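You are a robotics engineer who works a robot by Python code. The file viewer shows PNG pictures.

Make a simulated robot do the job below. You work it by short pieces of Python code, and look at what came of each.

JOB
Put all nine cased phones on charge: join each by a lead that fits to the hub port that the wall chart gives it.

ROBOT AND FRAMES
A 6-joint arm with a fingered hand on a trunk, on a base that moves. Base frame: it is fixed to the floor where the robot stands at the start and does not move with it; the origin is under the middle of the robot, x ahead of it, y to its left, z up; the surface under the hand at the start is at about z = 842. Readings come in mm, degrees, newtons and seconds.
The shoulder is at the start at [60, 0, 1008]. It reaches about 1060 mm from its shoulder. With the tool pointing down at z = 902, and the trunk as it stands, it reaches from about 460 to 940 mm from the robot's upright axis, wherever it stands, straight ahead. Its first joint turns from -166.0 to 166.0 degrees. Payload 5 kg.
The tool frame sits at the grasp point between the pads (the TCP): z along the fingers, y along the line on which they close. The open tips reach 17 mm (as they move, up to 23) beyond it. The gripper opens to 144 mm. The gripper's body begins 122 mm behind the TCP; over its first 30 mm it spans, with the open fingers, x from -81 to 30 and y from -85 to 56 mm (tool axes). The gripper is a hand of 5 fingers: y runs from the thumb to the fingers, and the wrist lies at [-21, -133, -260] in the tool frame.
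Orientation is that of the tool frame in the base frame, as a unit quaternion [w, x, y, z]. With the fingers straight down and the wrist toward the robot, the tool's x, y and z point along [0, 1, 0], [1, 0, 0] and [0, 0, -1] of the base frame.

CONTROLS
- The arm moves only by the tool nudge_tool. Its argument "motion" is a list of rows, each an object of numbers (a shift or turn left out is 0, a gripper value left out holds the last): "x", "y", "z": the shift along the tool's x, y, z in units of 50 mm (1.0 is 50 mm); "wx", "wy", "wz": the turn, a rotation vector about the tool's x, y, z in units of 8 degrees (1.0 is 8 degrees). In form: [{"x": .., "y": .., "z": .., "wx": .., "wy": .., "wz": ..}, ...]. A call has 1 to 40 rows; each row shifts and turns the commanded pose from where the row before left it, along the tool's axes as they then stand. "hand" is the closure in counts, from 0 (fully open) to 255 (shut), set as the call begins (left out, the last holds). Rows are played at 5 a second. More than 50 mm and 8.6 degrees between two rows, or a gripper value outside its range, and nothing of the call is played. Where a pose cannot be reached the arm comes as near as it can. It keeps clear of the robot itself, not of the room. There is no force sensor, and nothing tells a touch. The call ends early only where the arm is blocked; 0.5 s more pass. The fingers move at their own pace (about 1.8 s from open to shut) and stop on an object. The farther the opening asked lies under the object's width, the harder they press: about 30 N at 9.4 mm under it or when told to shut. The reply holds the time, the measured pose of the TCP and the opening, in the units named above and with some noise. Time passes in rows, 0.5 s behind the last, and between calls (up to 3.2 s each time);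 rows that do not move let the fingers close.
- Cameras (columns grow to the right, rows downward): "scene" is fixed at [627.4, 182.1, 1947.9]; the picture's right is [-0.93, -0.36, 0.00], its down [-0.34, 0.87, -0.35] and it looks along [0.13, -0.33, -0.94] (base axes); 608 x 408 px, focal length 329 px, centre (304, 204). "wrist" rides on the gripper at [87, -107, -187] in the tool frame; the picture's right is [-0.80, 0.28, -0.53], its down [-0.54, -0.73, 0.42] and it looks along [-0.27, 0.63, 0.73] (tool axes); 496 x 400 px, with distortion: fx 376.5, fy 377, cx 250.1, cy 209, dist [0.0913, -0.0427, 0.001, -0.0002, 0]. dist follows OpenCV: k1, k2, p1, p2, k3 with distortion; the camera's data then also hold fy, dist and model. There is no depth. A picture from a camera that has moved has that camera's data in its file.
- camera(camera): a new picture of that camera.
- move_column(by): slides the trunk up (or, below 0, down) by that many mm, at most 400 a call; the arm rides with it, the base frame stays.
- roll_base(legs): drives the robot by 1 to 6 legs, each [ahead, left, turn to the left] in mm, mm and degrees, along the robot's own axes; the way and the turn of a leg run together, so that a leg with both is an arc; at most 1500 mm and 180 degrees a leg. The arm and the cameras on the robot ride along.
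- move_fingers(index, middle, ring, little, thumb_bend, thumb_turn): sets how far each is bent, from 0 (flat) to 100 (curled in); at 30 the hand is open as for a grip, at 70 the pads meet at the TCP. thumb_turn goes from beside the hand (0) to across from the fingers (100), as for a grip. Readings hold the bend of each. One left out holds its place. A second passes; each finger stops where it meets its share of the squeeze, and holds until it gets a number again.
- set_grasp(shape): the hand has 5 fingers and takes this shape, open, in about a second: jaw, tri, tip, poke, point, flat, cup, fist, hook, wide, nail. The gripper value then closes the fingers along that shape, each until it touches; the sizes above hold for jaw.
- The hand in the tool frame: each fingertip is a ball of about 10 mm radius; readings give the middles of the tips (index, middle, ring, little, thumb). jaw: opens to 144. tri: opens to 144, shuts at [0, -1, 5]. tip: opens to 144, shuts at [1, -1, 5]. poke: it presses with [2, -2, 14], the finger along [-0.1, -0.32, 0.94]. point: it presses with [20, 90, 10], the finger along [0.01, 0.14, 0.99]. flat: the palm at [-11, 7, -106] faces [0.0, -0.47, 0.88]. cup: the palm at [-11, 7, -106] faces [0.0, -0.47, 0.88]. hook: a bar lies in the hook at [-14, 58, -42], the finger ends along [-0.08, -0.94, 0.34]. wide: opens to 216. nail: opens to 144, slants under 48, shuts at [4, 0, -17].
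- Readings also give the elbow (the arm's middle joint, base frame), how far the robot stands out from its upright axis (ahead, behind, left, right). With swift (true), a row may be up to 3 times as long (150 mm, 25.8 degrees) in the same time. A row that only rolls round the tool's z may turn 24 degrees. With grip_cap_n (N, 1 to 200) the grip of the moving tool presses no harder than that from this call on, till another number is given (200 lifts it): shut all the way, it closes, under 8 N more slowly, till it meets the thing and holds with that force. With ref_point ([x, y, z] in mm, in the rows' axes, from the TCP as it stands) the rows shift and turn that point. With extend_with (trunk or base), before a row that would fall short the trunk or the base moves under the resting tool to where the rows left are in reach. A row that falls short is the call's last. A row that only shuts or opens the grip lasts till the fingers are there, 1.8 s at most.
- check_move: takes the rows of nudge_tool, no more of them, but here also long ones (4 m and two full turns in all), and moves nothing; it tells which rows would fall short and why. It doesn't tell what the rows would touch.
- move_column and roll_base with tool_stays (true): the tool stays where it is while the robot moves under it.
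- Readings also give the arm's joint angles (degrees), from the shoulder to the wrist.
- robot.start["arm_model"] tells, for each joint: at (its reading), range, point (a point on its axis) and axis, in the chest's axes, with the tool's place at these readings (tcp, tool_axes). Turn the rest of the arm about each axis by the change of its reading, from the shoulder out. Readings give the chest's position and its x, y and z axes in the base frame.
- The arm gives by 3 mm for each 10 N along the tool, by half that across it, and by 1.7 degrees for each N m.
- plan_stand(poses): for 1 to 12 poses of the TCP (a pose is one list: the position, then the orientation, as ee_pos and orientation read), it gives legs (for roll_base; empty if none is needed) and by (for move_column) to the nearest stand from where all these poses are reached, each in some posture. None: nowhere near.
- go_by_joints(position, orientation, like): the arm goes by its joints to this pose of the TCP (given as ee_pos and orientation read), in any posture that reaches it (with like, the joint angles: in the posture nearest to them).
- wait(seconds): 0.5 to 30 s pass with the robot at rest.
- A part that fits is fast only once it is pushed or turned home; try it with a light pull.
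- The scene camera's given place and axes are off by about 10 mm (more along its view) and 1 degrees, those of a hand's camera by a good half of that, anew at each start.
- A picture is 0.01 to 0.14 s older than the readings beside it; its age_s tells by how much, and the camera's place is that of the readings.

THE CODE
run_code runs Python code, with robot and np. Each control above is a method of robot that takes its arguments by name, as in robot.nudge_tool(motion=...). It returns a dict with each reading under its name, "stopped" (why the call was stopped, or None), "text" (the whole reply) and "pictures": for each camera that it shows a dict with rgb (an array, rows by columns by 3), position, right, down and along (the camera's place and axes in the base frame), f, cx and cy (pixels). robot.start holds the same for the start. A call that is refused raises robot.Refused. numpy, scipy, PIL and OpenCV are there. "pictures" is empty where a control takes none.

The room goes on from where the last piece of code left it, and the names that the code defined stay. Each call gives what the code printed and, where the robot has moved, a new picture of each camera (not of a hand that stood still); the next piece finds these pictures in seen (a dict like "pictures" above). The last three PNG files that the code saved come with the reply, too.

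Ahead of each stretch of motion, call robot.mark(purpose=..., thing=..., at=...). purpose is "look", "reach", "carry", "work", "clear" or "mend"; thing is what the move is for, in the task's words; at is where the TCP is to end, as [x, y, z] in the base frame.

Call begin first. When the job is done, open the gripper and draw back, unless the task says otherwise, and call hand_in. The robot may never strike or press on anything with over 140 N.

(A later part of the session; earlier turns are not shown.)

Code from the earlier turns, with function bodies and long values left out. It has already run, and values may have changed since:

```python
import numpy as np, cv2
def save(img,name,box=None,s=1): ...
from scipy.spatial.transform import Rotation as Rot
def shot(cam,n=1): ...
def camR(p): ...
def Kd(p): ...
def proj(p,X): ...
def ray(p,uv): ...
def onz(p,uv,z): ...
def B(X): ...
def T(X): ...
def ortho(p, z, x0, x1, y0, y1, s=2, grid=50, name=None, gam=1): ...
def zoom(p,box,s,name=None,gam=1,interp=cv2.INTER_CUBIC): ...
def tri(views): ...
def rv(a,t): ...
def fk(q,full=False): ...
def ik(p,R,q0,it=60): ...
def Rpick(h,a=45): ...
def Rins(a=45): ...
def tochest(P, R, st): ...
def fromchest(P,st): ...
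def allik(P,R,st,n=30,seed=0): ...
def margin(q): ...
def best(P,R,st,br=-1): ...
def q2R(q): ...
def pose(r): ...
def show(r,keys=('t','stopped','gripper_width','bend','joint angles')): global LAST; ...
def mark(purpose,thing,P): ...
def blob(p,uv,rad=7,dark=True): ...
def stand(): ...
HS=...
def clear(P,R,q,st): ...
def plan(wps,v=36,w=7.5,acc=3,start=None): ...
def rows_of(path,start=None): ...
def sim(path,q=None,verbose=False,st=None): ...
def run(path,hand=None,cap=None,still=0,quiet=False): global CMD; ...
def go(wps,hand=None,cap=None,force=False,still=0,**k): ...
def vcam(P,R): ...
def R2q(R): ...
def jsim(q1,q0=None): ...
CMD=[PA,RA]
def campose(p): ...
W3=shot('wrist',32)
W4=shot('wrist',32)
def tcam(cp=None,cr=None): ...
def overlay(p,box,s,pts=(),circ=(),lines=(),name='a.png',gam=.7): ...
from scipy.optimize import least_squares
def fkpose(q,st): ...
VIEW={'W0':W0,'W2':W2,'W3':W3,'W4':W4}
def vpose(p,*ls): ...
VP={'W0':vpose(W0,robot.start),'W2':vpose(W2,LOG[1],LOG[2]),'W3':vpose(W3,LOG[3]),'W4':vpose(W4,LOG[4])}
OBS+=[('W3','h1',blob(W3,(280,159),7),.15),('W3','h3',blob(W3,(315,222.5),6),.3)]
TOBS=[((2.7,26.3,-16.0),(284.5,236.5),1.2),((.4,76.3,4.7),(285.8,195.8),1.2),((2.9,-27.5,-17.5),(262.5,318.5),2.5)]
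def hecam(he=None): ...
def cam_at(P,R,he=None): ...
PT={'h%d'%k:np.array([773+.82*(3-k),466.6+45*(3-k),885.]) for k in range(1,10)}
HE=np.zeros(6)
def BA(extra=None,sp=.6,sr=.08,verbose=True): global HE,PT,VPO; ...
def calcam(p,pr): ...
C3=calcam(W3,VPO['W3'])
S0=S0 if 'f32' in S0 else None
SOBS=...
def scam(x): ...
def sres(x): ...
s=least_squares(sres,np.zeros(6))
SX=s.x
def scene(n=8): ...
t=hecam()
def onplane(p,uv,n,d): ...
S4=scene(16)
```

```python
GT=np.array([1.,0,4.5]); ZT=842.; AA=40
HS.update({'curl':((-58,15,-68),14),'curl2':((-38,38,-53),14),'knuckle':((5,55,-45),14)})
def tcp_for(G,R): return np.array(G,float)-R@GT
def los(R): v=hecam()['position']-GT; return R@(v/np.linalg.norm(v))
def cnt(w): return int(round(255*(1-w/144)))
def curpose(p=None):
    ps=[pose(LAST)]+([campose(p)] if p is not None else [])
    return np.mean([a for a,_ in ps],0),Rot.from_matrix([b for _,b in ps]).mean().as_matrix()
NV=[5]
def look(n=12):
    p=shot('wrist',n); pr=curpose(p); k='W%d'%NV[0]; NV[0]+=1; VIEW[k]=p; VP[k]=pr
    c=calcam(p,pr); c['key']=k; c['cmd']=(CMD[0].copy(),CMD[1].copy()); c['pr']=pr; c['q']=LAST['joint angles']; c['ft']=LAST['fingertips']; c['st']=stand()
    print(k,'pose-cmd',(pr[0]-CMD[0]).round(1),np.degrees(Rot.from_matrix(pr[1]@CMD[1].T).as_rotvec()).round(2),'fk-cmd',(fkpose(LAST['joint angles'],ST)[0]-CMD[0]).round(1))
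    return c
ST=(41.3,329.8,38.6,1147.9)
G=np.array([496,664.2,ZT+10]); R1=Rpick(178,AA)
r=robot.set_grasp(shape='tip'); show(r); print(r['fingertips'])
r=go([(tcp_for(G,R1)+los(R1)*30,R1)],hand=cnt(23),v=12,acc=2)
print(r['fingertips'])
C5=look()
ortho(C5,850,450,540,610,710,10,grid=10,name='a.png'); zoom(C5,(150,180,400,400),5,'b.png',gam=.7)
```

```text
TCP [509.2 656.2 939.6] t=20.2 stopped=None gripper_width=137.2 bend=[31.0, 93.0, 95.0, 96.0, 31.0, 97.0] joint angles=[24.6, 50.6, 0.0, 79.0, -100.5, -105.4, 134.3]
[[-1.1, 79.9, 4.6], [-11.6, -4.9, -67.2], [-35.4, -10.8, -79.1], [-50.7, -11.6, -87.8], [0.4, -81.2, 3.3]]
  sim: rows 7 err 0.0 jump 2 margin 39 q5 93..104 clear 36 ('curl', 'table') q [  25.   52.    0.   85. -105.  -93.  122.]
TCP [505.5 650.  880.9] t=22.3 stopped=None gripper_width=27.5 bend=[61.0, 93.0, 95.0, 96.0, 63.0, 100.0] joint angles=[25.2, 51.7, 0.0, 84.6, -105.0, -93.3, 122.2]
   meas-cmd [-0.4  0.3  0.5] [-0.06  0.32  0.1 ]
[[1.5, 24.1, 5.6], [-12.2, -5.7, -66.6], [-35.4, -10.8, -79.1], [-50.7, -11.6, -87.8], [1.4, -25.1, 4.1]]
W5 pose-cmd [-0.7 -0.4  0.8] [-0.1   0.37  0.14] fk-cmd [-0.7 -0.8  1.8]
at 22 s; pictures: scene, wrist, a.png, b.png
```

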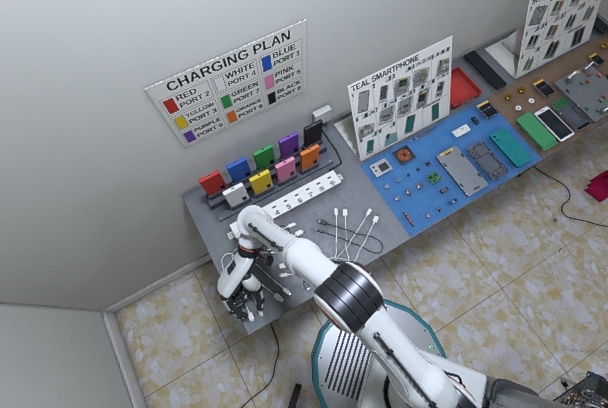

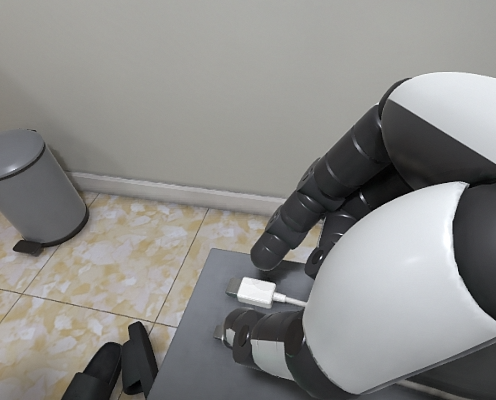

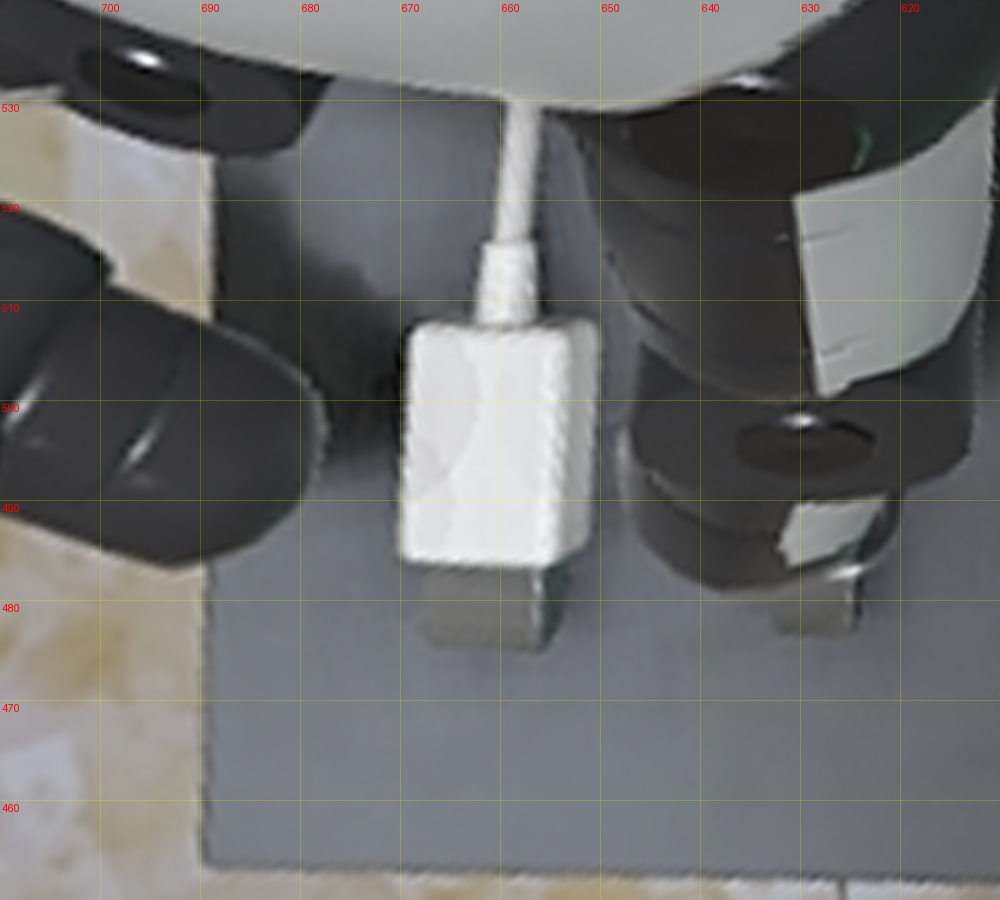

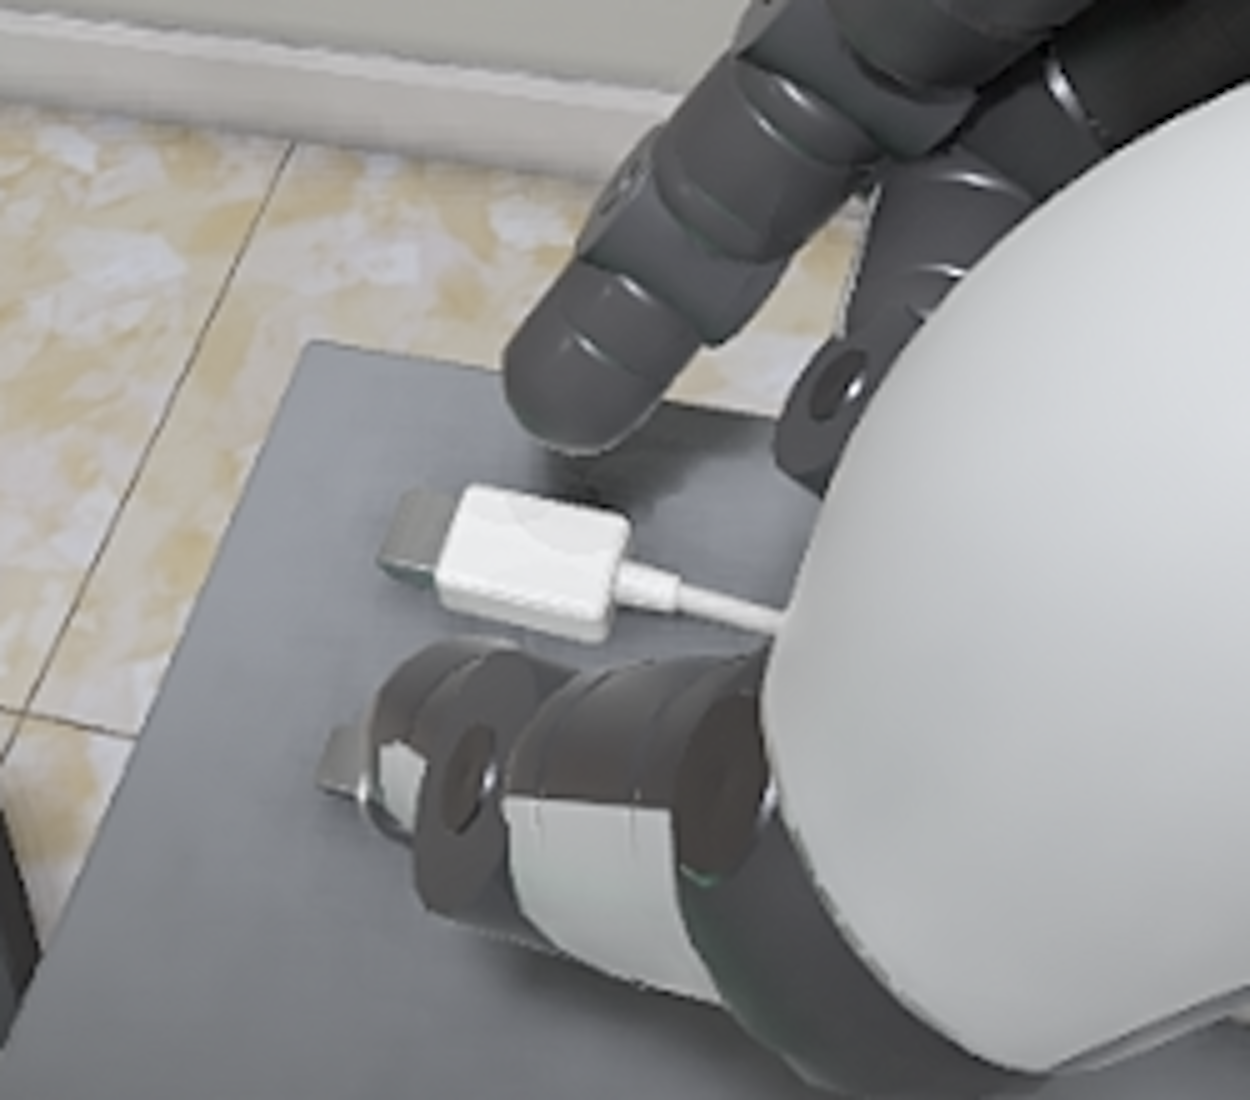

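```python
C5=look(24); k5=C5['key']
SC=scam(SX)
def so(X,Y,z=850): return proj(SC,B([X,Y,z]))
SOBS=[(n,uv,.2 if n[0]=='h' else .5) for n,uv in [o[:2] for o in SOBS]]
SOBS+=[('L1A',so(492.3,664),.4),('L2A',so(500,561.5),.5),('L2s',so(502,527.5),.5),('corner',np.array([180+411/6,130+1226/6]),.5)]
OBS+=[(k5,'L1A',np.array([257.2,289.9]),.3),(k5,'L1boot',np.array([285.6,298.8]),.4),('W3','L1boot',proj(C3,B([511.3,662.3,850])),.4),(k5,'corner',np.array([211.6,248.0]),.4),('W4','corner',np.array([229.3,296.1]),.4),
 ('W3','L2A',proj(C3,B([499.5,561.7,850])),.4),('W3','L2s',proj(C3,B([501.5,527.6,850])),.4)]
PT.update({'L1A':np.array([493,663,850.]),'L1boot':np.array([513,662,846.]),'corner':np.array([450,692,842.]),'L2A':np.array([499.5,561.7,850]),'L2s':np.array([501.5,527.6,850])})
TOBS.append(((1.5,24.1,5.6),(266.3,254.8),1.2))
def BA(extra=None,sp=.6,sr=.08,verbose=True):
    global HE,PT,VPO,SX
    vs=sorted({o[0] for o in OBS}); ns=sorted({o[1] for o in OBS}); X0=[]
    for n in ns:
        vv=[(cam_at(*VP[o[0]]),o[2]) for o in OBS if o[1]==n]
        X0.append(PT[n] if n in PT else T(tri(vv)[0]))
    byv={v:[o for o in OBS if o[0]==v] for v in vs}; n0=12+6*len(vs)
    def res(x,dbg=False):
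        he=x[:6]; dv=x[12:n0].reshape(-1,6); X=dict(zip(ns,x[n0:].reshape(-1,3))); out=[he[:3]/5,he[3:]/.6,x[6:9]/10,x[9:12],dv[:,:3].ravel()/sp,dv[:,3:].ravel()/sr]
        for v,d in zip(vs,dv):
            c=cam_at(VP[v][0]+d[:3],Rot.from_rotvec(np.radians(d[3:])).as_matrix()@VP[v][1],he); oo=byv[v]
            e=proj(c,B(np.array([X[o[1]] for o in oo])))-np.array([o[2] for o in oo]); out.append((e/np.array([o[3] for o in oo])[:,None]).ravel())
            if dbg: print(v,'d',d.round(2),'rms',np.sqrt((e**2).mean()).round(2),[(o[1],ee.round(1).tolist()) for o,ee in zip(oo,e) if np.abs(ee).max()>2*o[3]])
        e=proj(scam(x[6:12]),B(np.array([X[o[0]] for o in SOBS])))-np.array([o[1] for o in SOBS]); out.append((e/np.array([o[2] for o in SOBS])[:,None]).ravel())
        if dbg: print('scene',x[6:12],[(o[0],ee.round(1).tolist()) for o,ee in zip(SOBS,e) if np.abs(ee).max()>1.5*o[2]])
        t=hecam(he)
        for a,uv,s in TOBS:
            e=proj(t,np.array(a))-uv; out.append(e/s)
            if dbg: print('tip',e)
        hs=[X['h%d'%k] for k in range(1,10)]; D=np.diff(hs,axis=0); out+=[(np.linalg.norm(D,axis=1)-45)/.05,D[:,2]/.03,np.diff(D[:,0])/.03]
        if extra: out.append(extra(X))
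        return np.concatenate(out)
    x0=np.r_[HE,SX,np.zeros(6*len(vs)),np.ravel(X0)]
    s=least_squares(res,x0,method='lm'); HE=s.x[:6]; SX=s.x[6:12]; PT.update(dict(zip(ns,s.x[n0:].reshape(-1,3))))
    VPO={v:(VP[v][0]+d[:3],Rot.from_rotvec(np.radians(d[3:])).as_matrix()@VP[v][1]) for v,d in zip(vs,s.x[12:n0].reshape(-1,6))}
    sd=np.sqrt(np.diag(np.linalg.pinv(s.jac.T@s.jac)))
    print('HE',HE,'+-',sd[:6],'cost',round(s.cost,1))
    if verbose:
        res(s.x,True)
        for n,e in zip(ns,sd[n0:].reshape(-1,3)): print(n,PT[n].round(2),e.round(1))
def flat(X):
    zt=X['corner'][2]
    return np.array([(X[n][2]-zt-7.5)/.6 for n in('L1A','L2A','L6A','L9A')]+[(X[n][2]-zt-6.8)/.6 for n in('L2s','L6s','L7s')]+[(X['L1boot'][2]-zt-4)/1,(np.linalg.norm((X['L1boot']-X['L1A'])[:2])-20.3)/.5])
BA(flat)
```

```text
W6 pose-cmd [-0.7 -0.4  0.8] [-0.1   0.37  0.14] fk-cmd [-0.7 -0.8  1.8]
HE [ 0.29 -0.04 11.89  0.04  0.07 -0.11] +- [1.06 1.18 0.93 0.2  0.18 0.14] cost 19.1
W0 d [-0.13  0.01  0.07  0.03  0.    0.  ] rms 0.13 []
W2 d [ 0.07  0.06 -0.05  0.01  0.01 -0.03] rms 0.1 []
W3 d [ 0.26 -0.2  -0.16 -0.03 -0.03  0.03] rms 0.2 []
W4 d [ 0.13 -0.18 -0.15 -0.01 -0.01  0.  ] rms 0.07 []
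W6 d [-0.33  0.31  0.28  0.    0.    0.  ] rms 0.1 []
scene [-0.74 -1.84  5.51  0.26 -0.12 -0.19] []
tip [0.65 0.87]
tip [ 0.35 -0.08]
tip [-0.4   1.83]
tip [-1.1  -1.07]
L1A [494.94 664.14 848.66] [0.7 0.9 1.4]
L1boot [514.63 662.96 845.96] [0.7 1.1 1.6]
L2A [502.65 560.87 848.85] [0.7 0.9 1.4]
L2s [504.7  527.38 848.19] [0.8 0.8 1.4]
L3A [652.2  393.79 850.19] [1.  0.8 1.5]
L3s [689.79 401.26 849.38] [1.1 0.9 1.7]
L5s [486.34 432.32 845.25] [0.8 1.  3.3]
L6A [581.67 496.44 848.9 ] [0.8 0.8 1.4]
L6s [553.42 509.6  848.11] [0.8 0.8 1.4]
L7s [651.58 240.44 848.2 ] [1.2 0.8 1.4]
L9A [643.29 303.62 848.9 ] [1.1 0.8 1.4]
corner [449.64 696.71 841.4 ] [0.9 0.9 1.3]
h1 [773.56 557.89 872.81] [0.7 0.9 1.6]
h2 [772.83 512.9  872.81] [0.7 0.9 1.6]
h3 [772.09 467.91 872.81] [0.8 0.9 1.6]
h4 [771.36 422.91 872.81] [0.8 0.9 1.6]
h5 [770.62 377.91 872.81] [0.8 0.9 1.6]
h6 [769.88 332.92 872.81] [0.9 0.9 1.6]
h7 [769.14 287.92 872.81] [1.  0.9 1.6]
h8 [768.4  242.92 872.81] [1.  0.9 1.6]
h9 [767.67 197.93 872.81] [1.1 0.9 1.6]
red [ 908.09  564.38 1030.91] [1.9 1.4 2.3]
at 22 s; pictures: none, as the robot has not moved
```

```python
ZT=841.4
R1=Rpick(177.5,AA); G=np.array([501.3,663.8,ZT+10.6])
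r=go([(tcp_for(G+[0,3,14],R1),R1),(tcp_for(G+[0,3,4],R1),R1),(tcp_for(G+[0,.5,.3],R1),R1)],hand=cnt(20),v=6,acc=2)
print(r['fingertips'])
C=look(); ortho(C,849,450,540,610,710,10,grid=10,name='a.png'); zoom(C,(180,200,340,360),8,'b.png',gam=.7)
```

```text
sim: rows 8 err 0.0 jump 1 margin 50 q5 90..93 clear 11 ('curl', 'table') q [  24.   55.    0.   83. -105.  -90.  120.]
TCP [506.5 664.9 856.7] t=24.4 stopped=None gripper_width=20.3 bend=[64.0, 93.0, 95.0, 96.0, 65.0, 100.0] joint angles=[24.0, 54.7, 0.0, 83.2, -104.5, -90.8, 120.4]
   meas-cmd [1.5 0.8 1.6] [ 0.31 -0.02  0.23]
[[1.2, 18.8, 4.8], [-12.4, -5.2, -66.1], [-35.4, -10.8, -79.1], [-52.1, -11.7, -88.4], [1.4, -18.2, 3.4]]
W7 pose-cmd [1.7 0.1 2. ] [0.3  0.03 0.23] fk-cmd [ 0.4 -0.1  2.6]
at 24 s; pictures: scene, wrist, a.png, b.png
```

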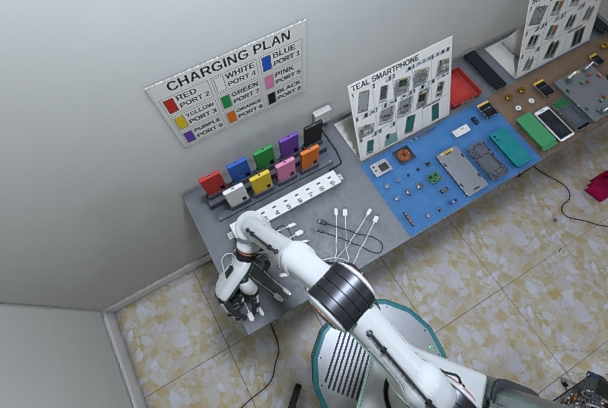

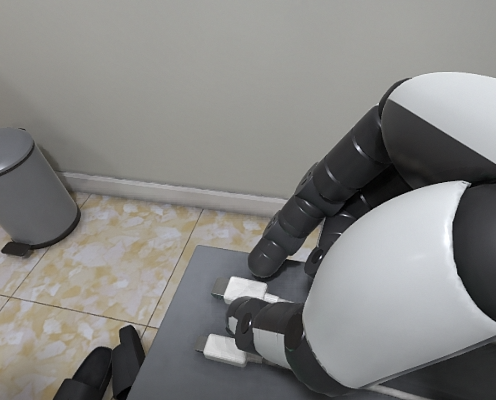

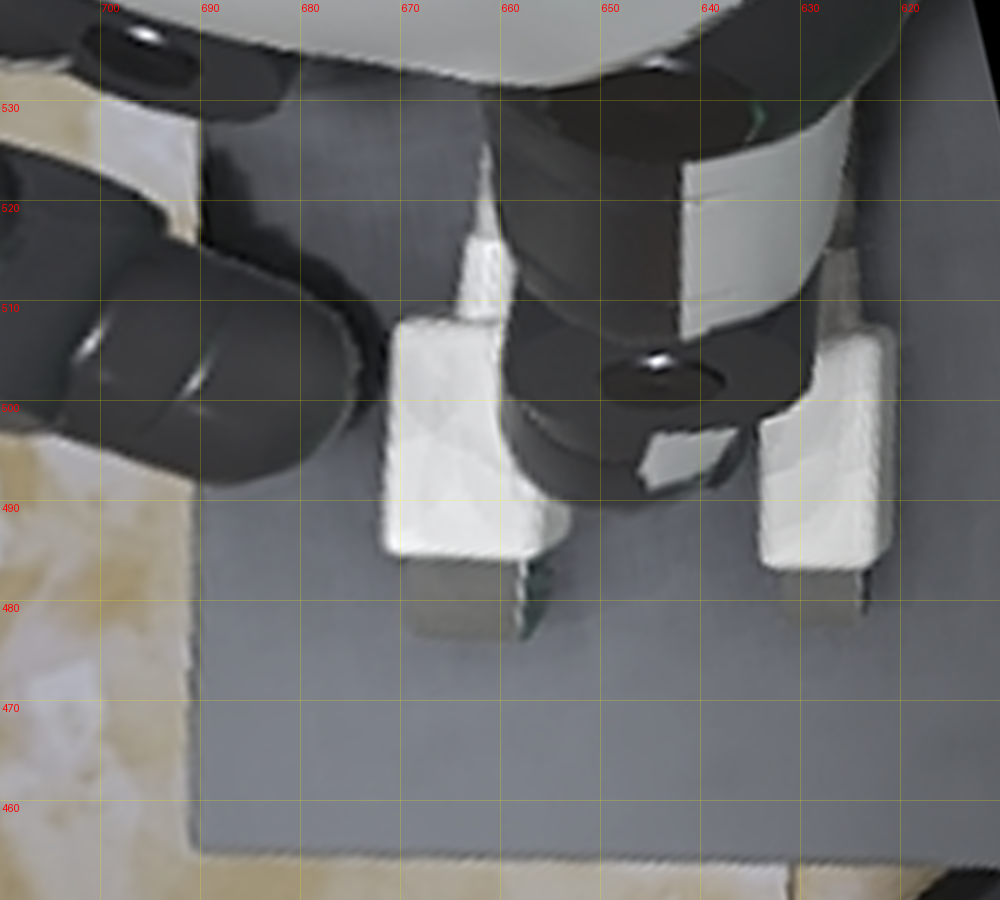

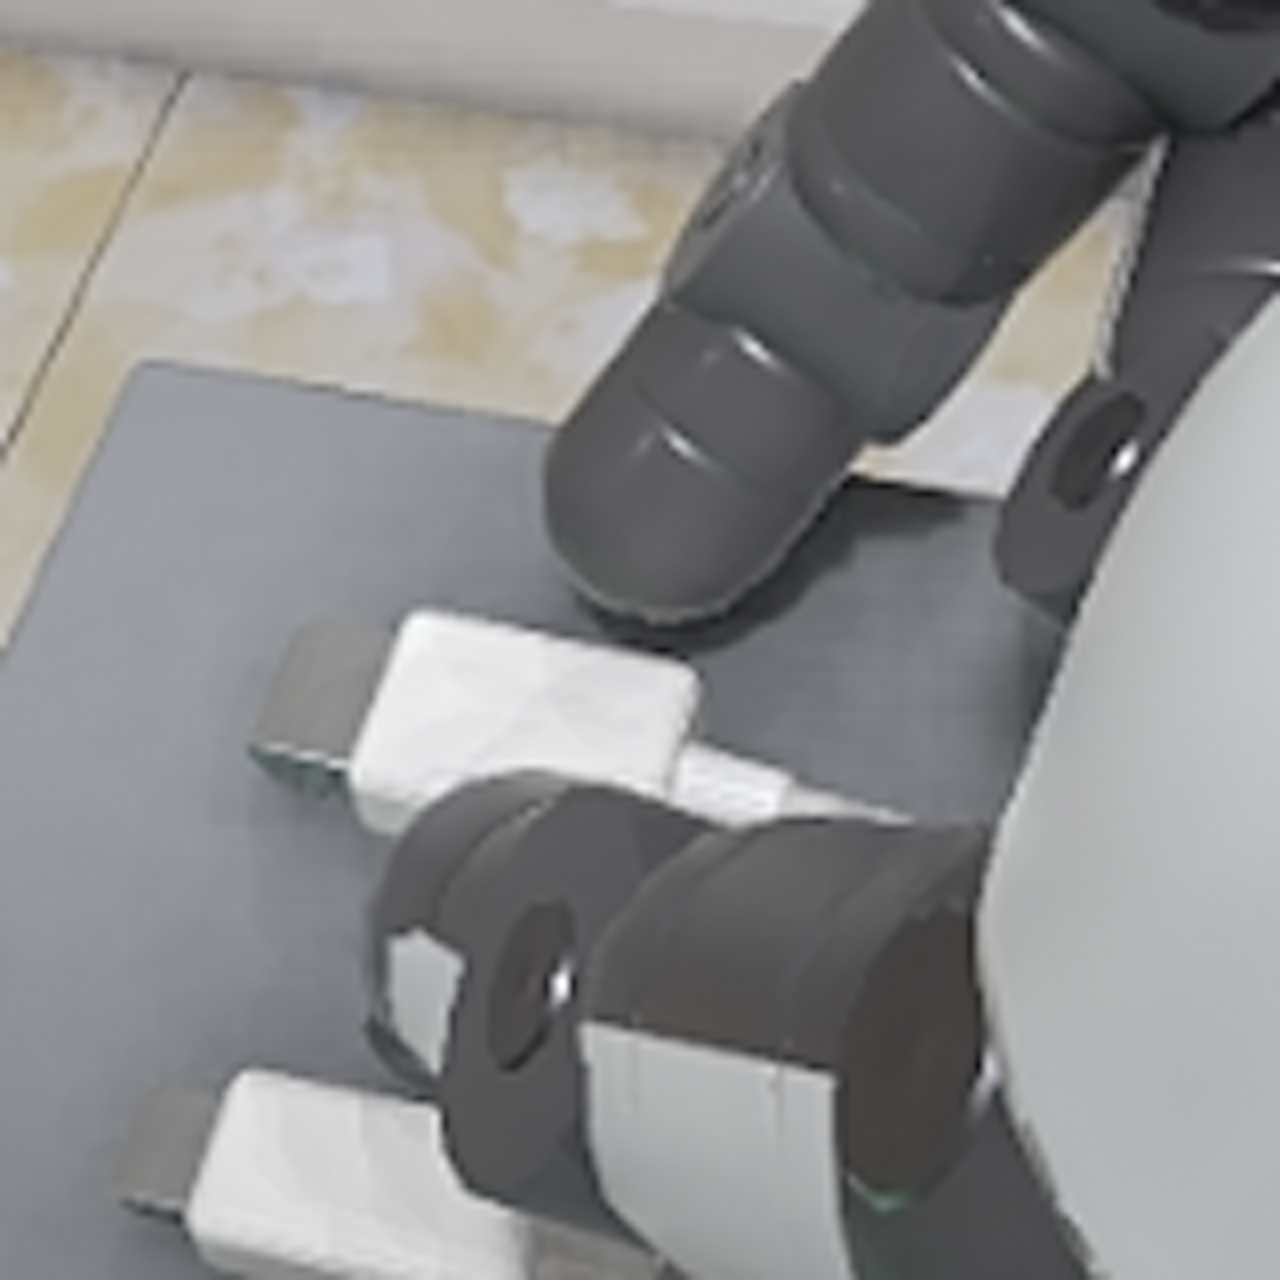

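```python
r=run([(CMD[0]+[-.5,0,-.5],CMD[1])],hand=255,cap=15,still=3); print(r['fingertips'])
Ca=look(); zoom(Ca,(190,220,330,350),8,'a.png',gam=.7)
mark('carry','hub plug of the lead for the blue phone',CMD[0]+[6,0,25])
r=go([(CMD[0]+[6,0,25],None)],v=9,acc=2); print(r['fingertips'])
Cb=look(); zoom(Cb,(190,220,330,350),8,'b.png',gam=.7)
```

```text
TCP [505.5 664.4 858. ] t=25.9 stopped=None gripper_width=8.7 bend=[71.0, 98.0, 99.0, 100.0, 68.0, 100.0] joint angles=[24.0, 54.5, 0.0, 83.4, -104.6, -90.7, 120.7]
   meas-cmd [1.1 0.3 3.4] [ 0.04  0.09 -0.1 ]
[[3.1, 8.6, 4.5], [-12.0, -4.9, -76.9], [-34.6, -9.0, -88.5], [-51.2, -11.0, -95.1], [4.0, -9.3, 1.5]]
W8 pose-cmd [ 0.8 -0.5  3.3] [ 0.04  0.15 -0.08] fk-cmd [ 0.4 -0.4  4. ]
  sim: rows 4 err 0.0 jump 1 margin 49 q5 91..93 clear 15 ('curl', 'table') q [  24.   53.    0.   83. -104.  -93.  123.]
TCP [510.  662.9 878.7] t=27.2 stopped=None gripper_width=0.0 bend=[70.0, 95.0, 97.0, 98.0, 70.0, 100.0] joint angles=[24.2, 52.4, 0.0, 83.4, -104.4, -92.4, 122.8]
   meas-cmd [-0.4 -1.3 -0.9] [-0.1   0.16 -0.05]
[[1.7, 6.5, 5.1], [-11.3, -6.0, -70.9], [-34.5, -10.8, -82.2], [-51.2, -10.7, -90.9], [0.3, -7.8, 4.3]]
W9 pose-cmd [-1.1 -1.  -0.2] [-0.05  0.19 -0.06] fk-cmd [-1.  -1.5  0.9]
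at 27 s; pictures: scene, wrist, a.png, b.png
```

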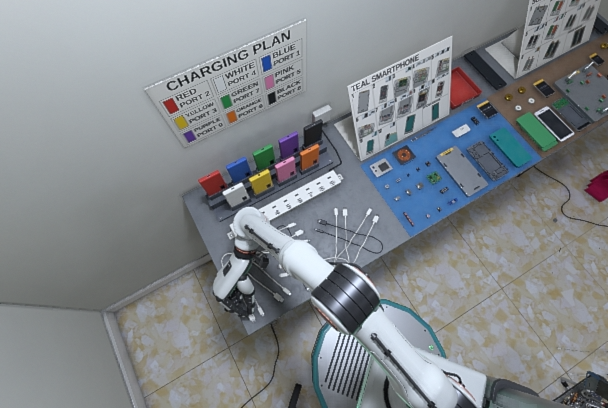

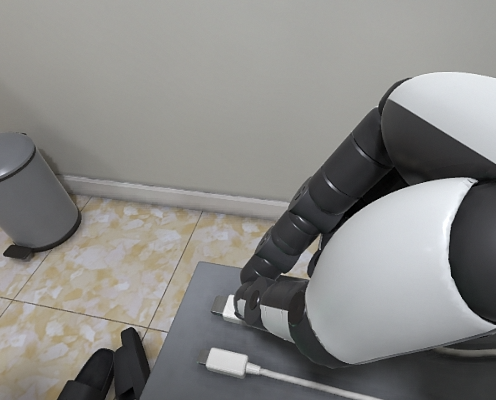

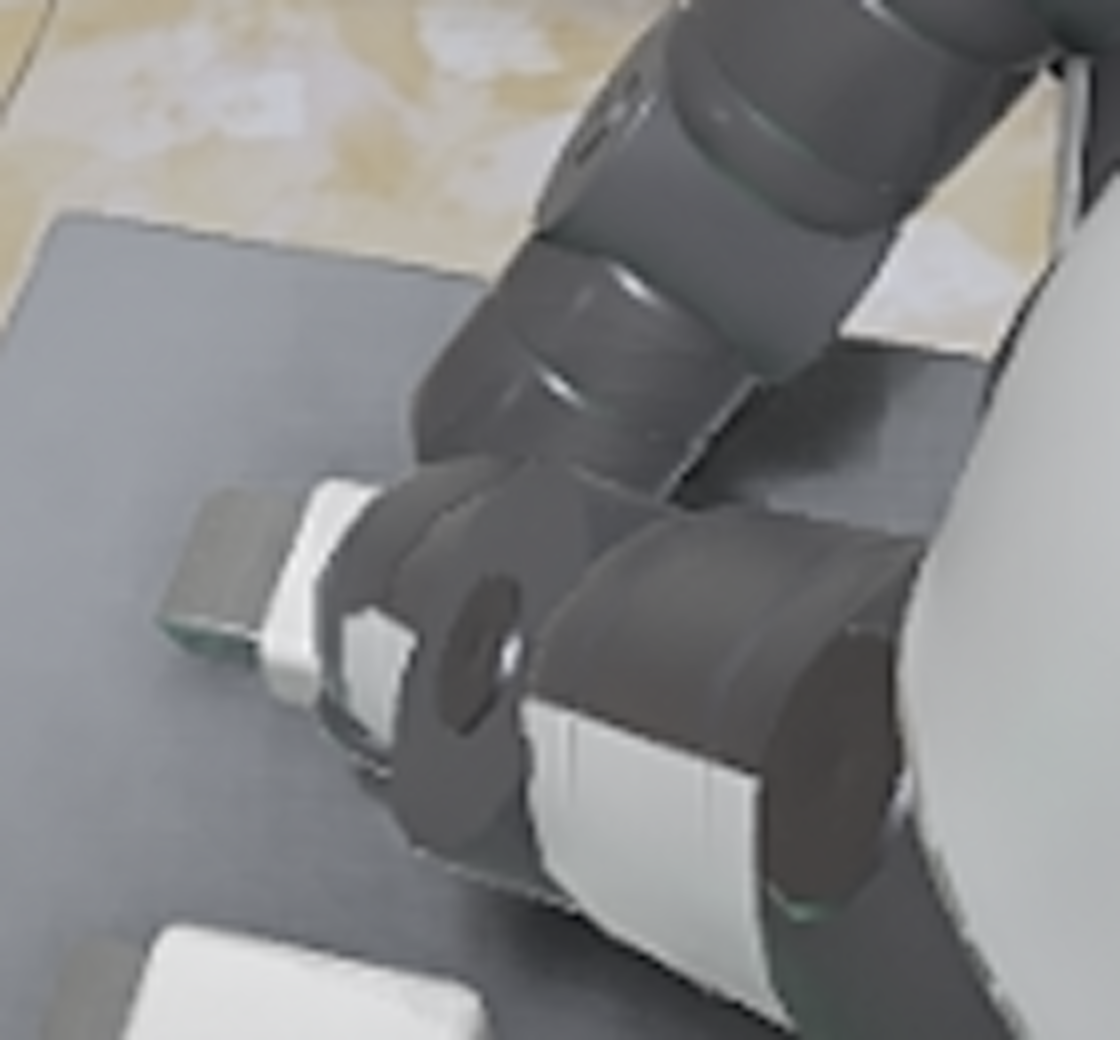

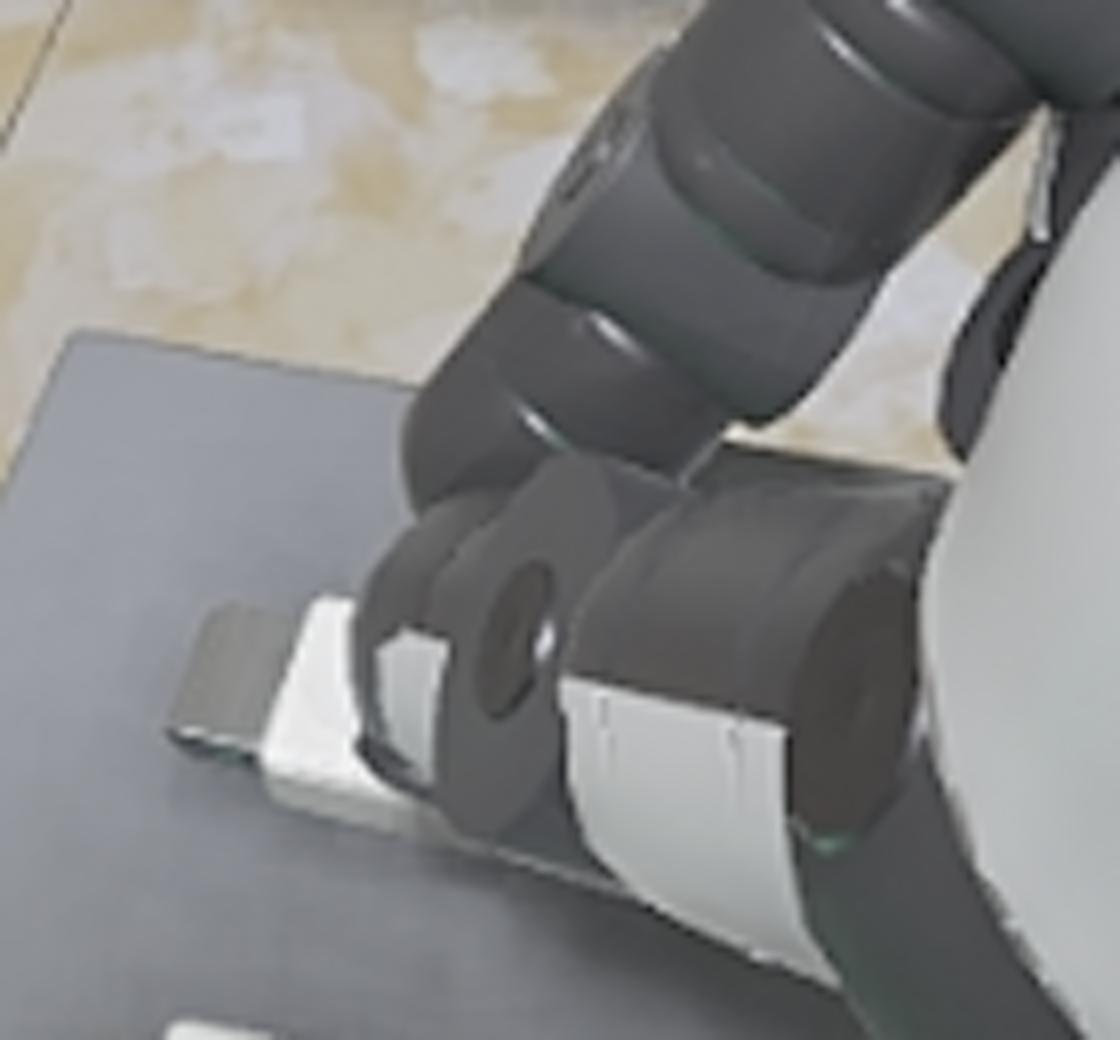

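```python
ortho(Cb,848.7,460,530,615,695,12,grid=5,name='a.png',gam=.7)
for k in ('W7','W8','W9'):
    print(k,VP[k][0])
```

```text
W7 [506.61 664.24 857.08]
W8 [505.22 663.67 857.94]
W9 [509.38 663.18 879.4 ]
at 27 s; pictures: a.png
```

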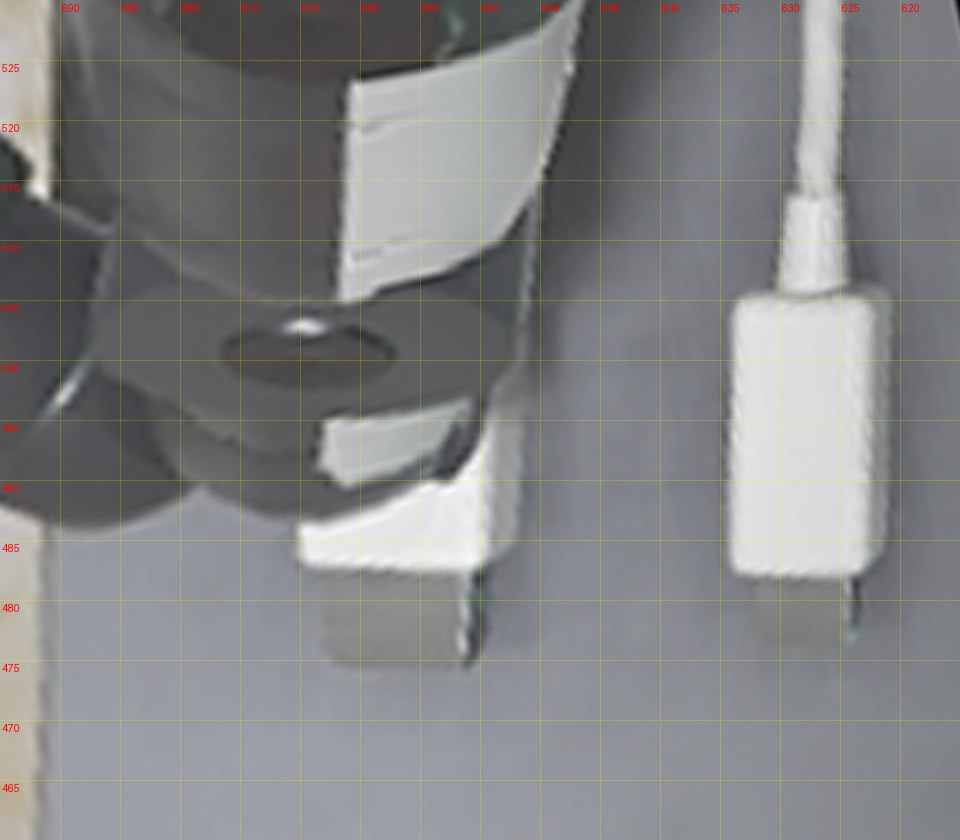

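```python
R1=Rpick(178,AA); G=np.array([500.0,662.5,848.0])
mark('mend','hub plug of the lead for the blue phone',tcp_for(G,R1))
r=go([(tcp_for(G+[0,2,16],R1),R1),(tcp_for(G+[0,2,7],R1),R1),(tcp_for(G,R1),R1)],hand=cnt(22),v=5.5,acc=2)
print(r['fingertips'])
C=look(); zoom(C,(180,200,340,360),8,'b.png',gam=.7)
```

```text
sim: rows 7 err 0.0 jump 1 margin 49 q5 90..92 clear 7 ('curl', 'table') q [  24.   55.    0.   83. -105.  -90.  120.]
TCP [505.4 663.1 855.7] t=29.1 stopped=None gripper_width=24.9 bend=[64.0, 93.0, 95.0, 96.0, 64.0, 100.0] joint angles=[24.0, 54.9, 0.0, 82.9, -104.7, -91.2, 120.6]
   meas-cmd [1.7 0.8 4.9] [ 0.22  0.18 -0.  ]
[[1.0, 21.4, 6.1], [-11.5, -4.7, -66.2], [-35.0, -10.6, -78.7], [-50.7, -12.1, -88.1], [1.7, -20.8, 3.5]]
W10 pose-cmd [1.3 0.9 5.1] [ 0.17  0.18 -0.02] fk-cmd [1.5 0.3 6.4]
at 29 s; pictures: scene, wrist, b.png
```

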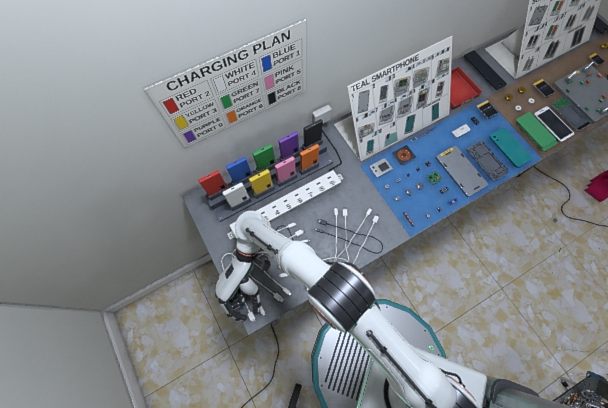

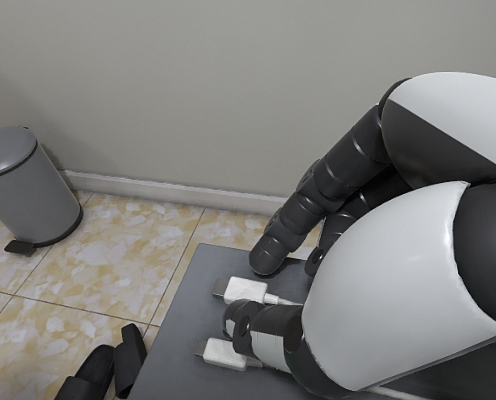

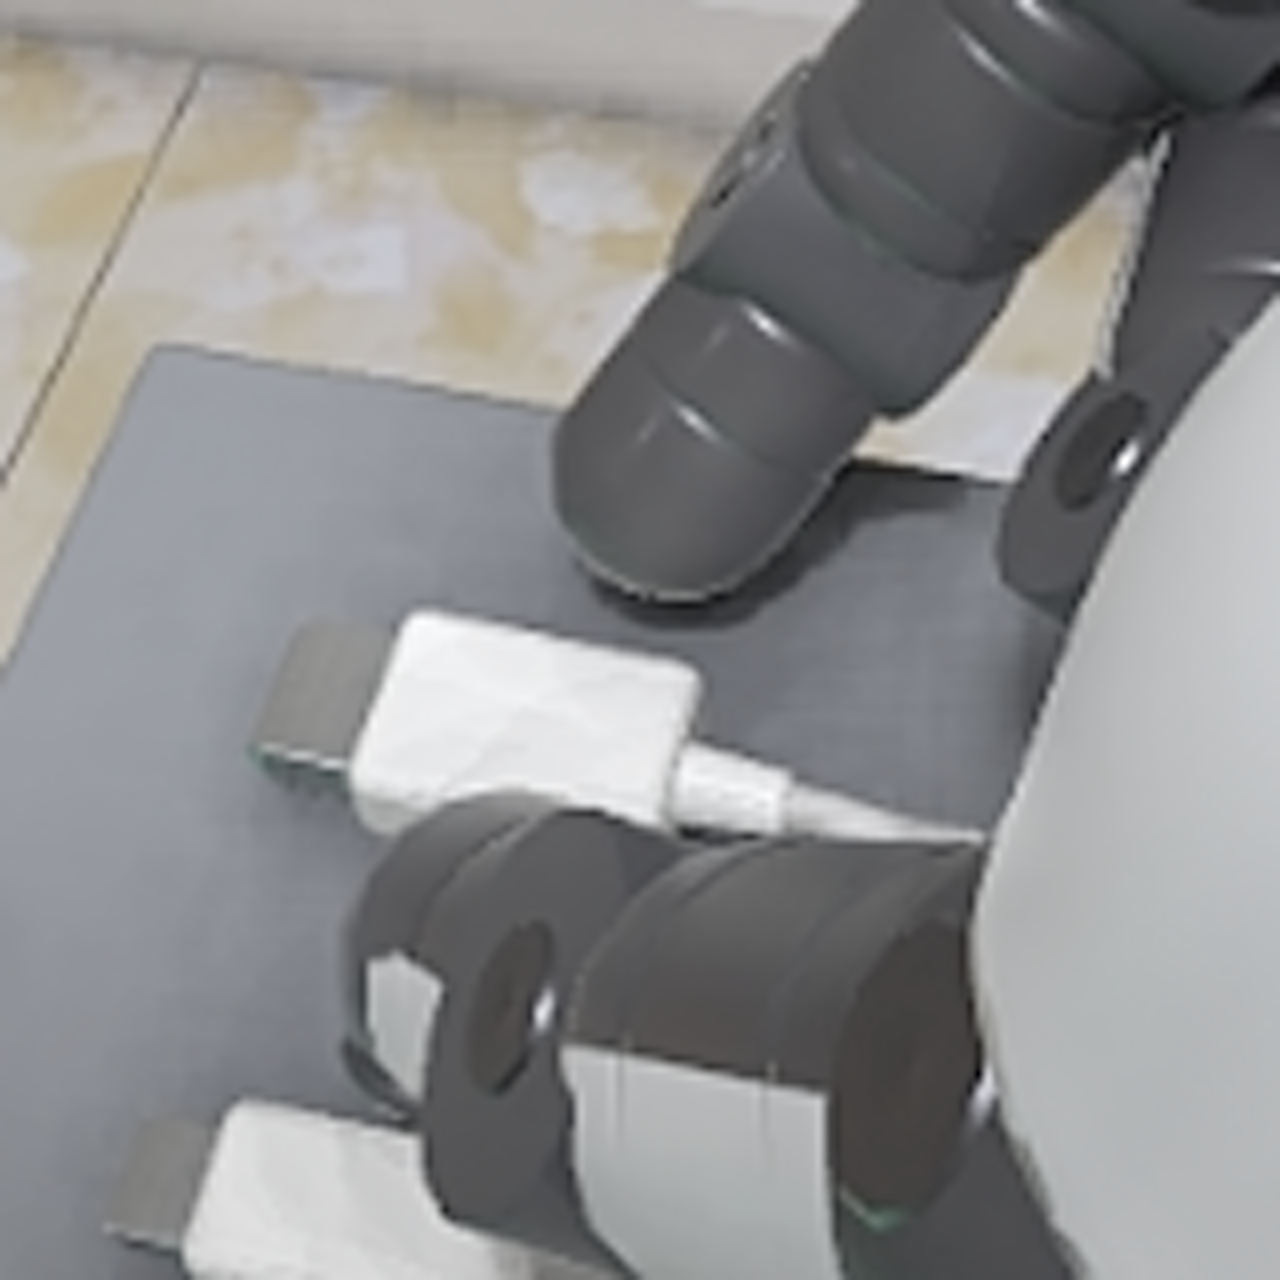

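```python
r=run([(CMD[0]+[0,0,1.0],CMD[1])],hand=cnt(9),cap=15,still=3); print(r['fingertips'])
Ca=look(); zoom(Ca,(190,220,330,350),8,'a.png',gam=.7)
```

```text
TCP [505.1 664.9 854.9] t=30.5 stopped=None gripper_width=21.0 bend=[68.0, 97.0, 99.0, 100.0, 66.0, 100.0] joint angles=[24.0, 54.9, 0.0, 83.0, -104.8, -90.9, 120.5]
   meas-cmd [1.5 2.5 3.1] [-0.07  0.24 -0.05]
[[2.0, 16.2, 3.9], [-12.4, -4.7, -74.4], [-35.9, -9.4, -85.2], [-51.9, -9.7, -93.6], [3.1, -14.9, 2.7]]
W11 pose-cmd [1.  1.2 3.1] [-0.08  0.23 -0.04] fk-cmd [1.6 0.3 4.4]
at 30 s; pictures: scene, wrist, a.png
```

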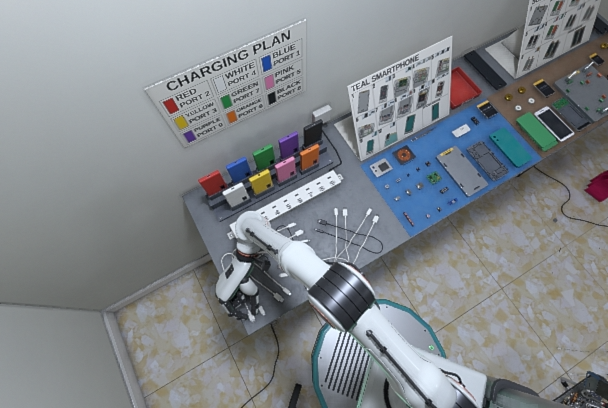

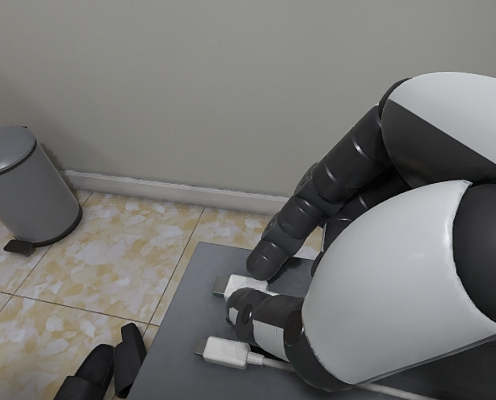

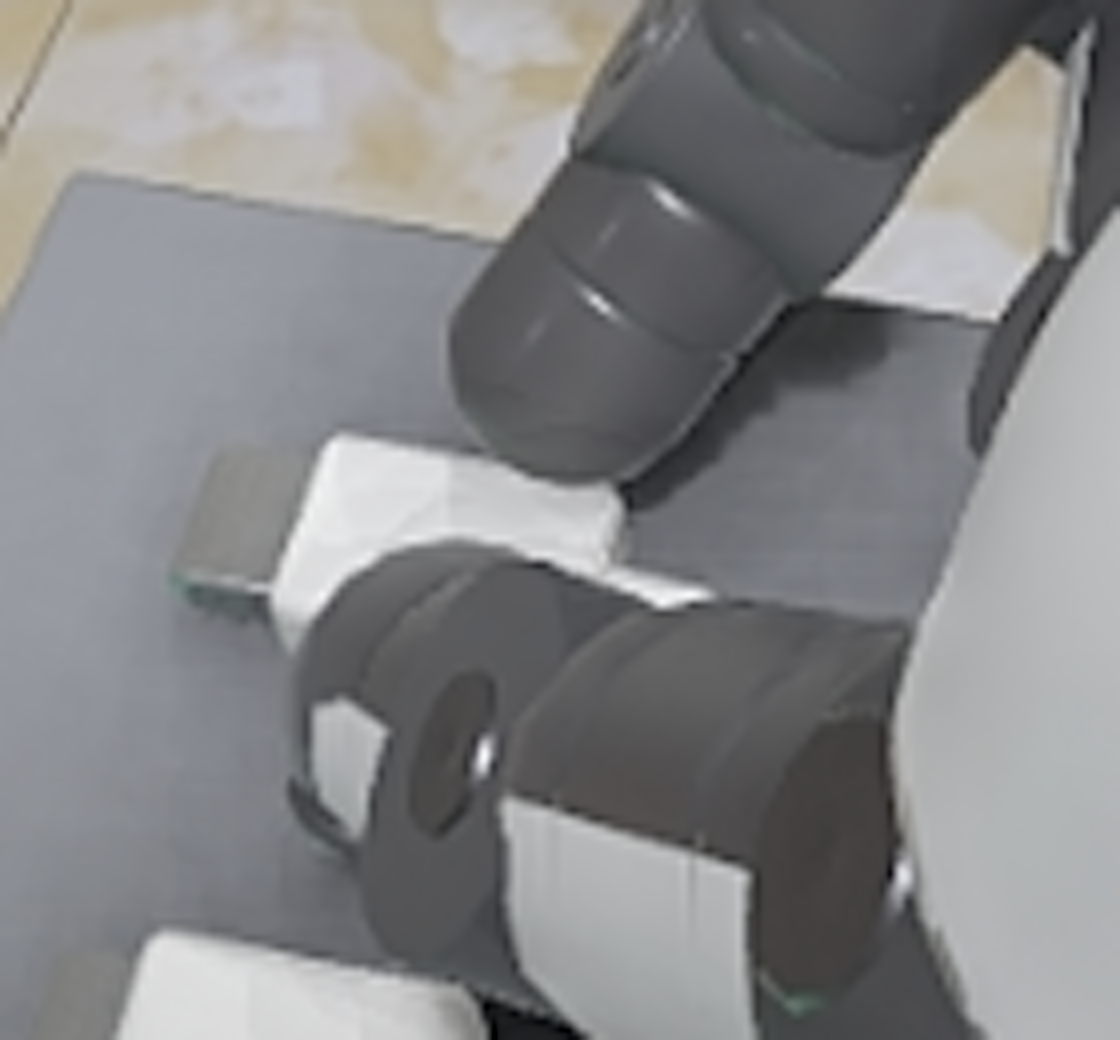

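```python
mark('carry','hub plug of the lead for the blue phone',CMD[0]+[4,0,24])
r=go([(CMD[0]+[4,0,24],None)],v=8,acc=2); print(r['fingertips'])
Cb=look(); zoom(Cb,(190,220,330,350),8,'b.png',gam=.7)
```

```text
sim: rows 5 err 0.0 jump 1 margin 50 q5 91..92 clear 11 ('curl', 'table') q [  24.   53.    0.   83. -105.  -92.  122.]
TCP [506.8 662.  876.2] t=32.0 stopped=None gripper_width=8.7 bend=[68.0, 93.0, 95.0, 96.0, 68.0, 100.0] joint angles=[24.1, 52.9, 0.0, 83.3, -104.6, -92.5, 122.4]
   meas-cmd [-0.9 -0.4  0.4] [-0.03  0.1  -0.03]
[[1.1, 13.0, 6.1], [-13.2, -4.6, -67.2], [-35.4, -9.4, -78.8], [-51.2, -12.5, -88.3], [-0.2, -12.0, 3.4]]
W12 pose-cmd [-1.1 -0.6 -0.2] [-0.04  0.19  0.03] fk-cmd [-0.6 -0.7  0.2]
at 32 s; pictures: scene, wrist, b.png
```

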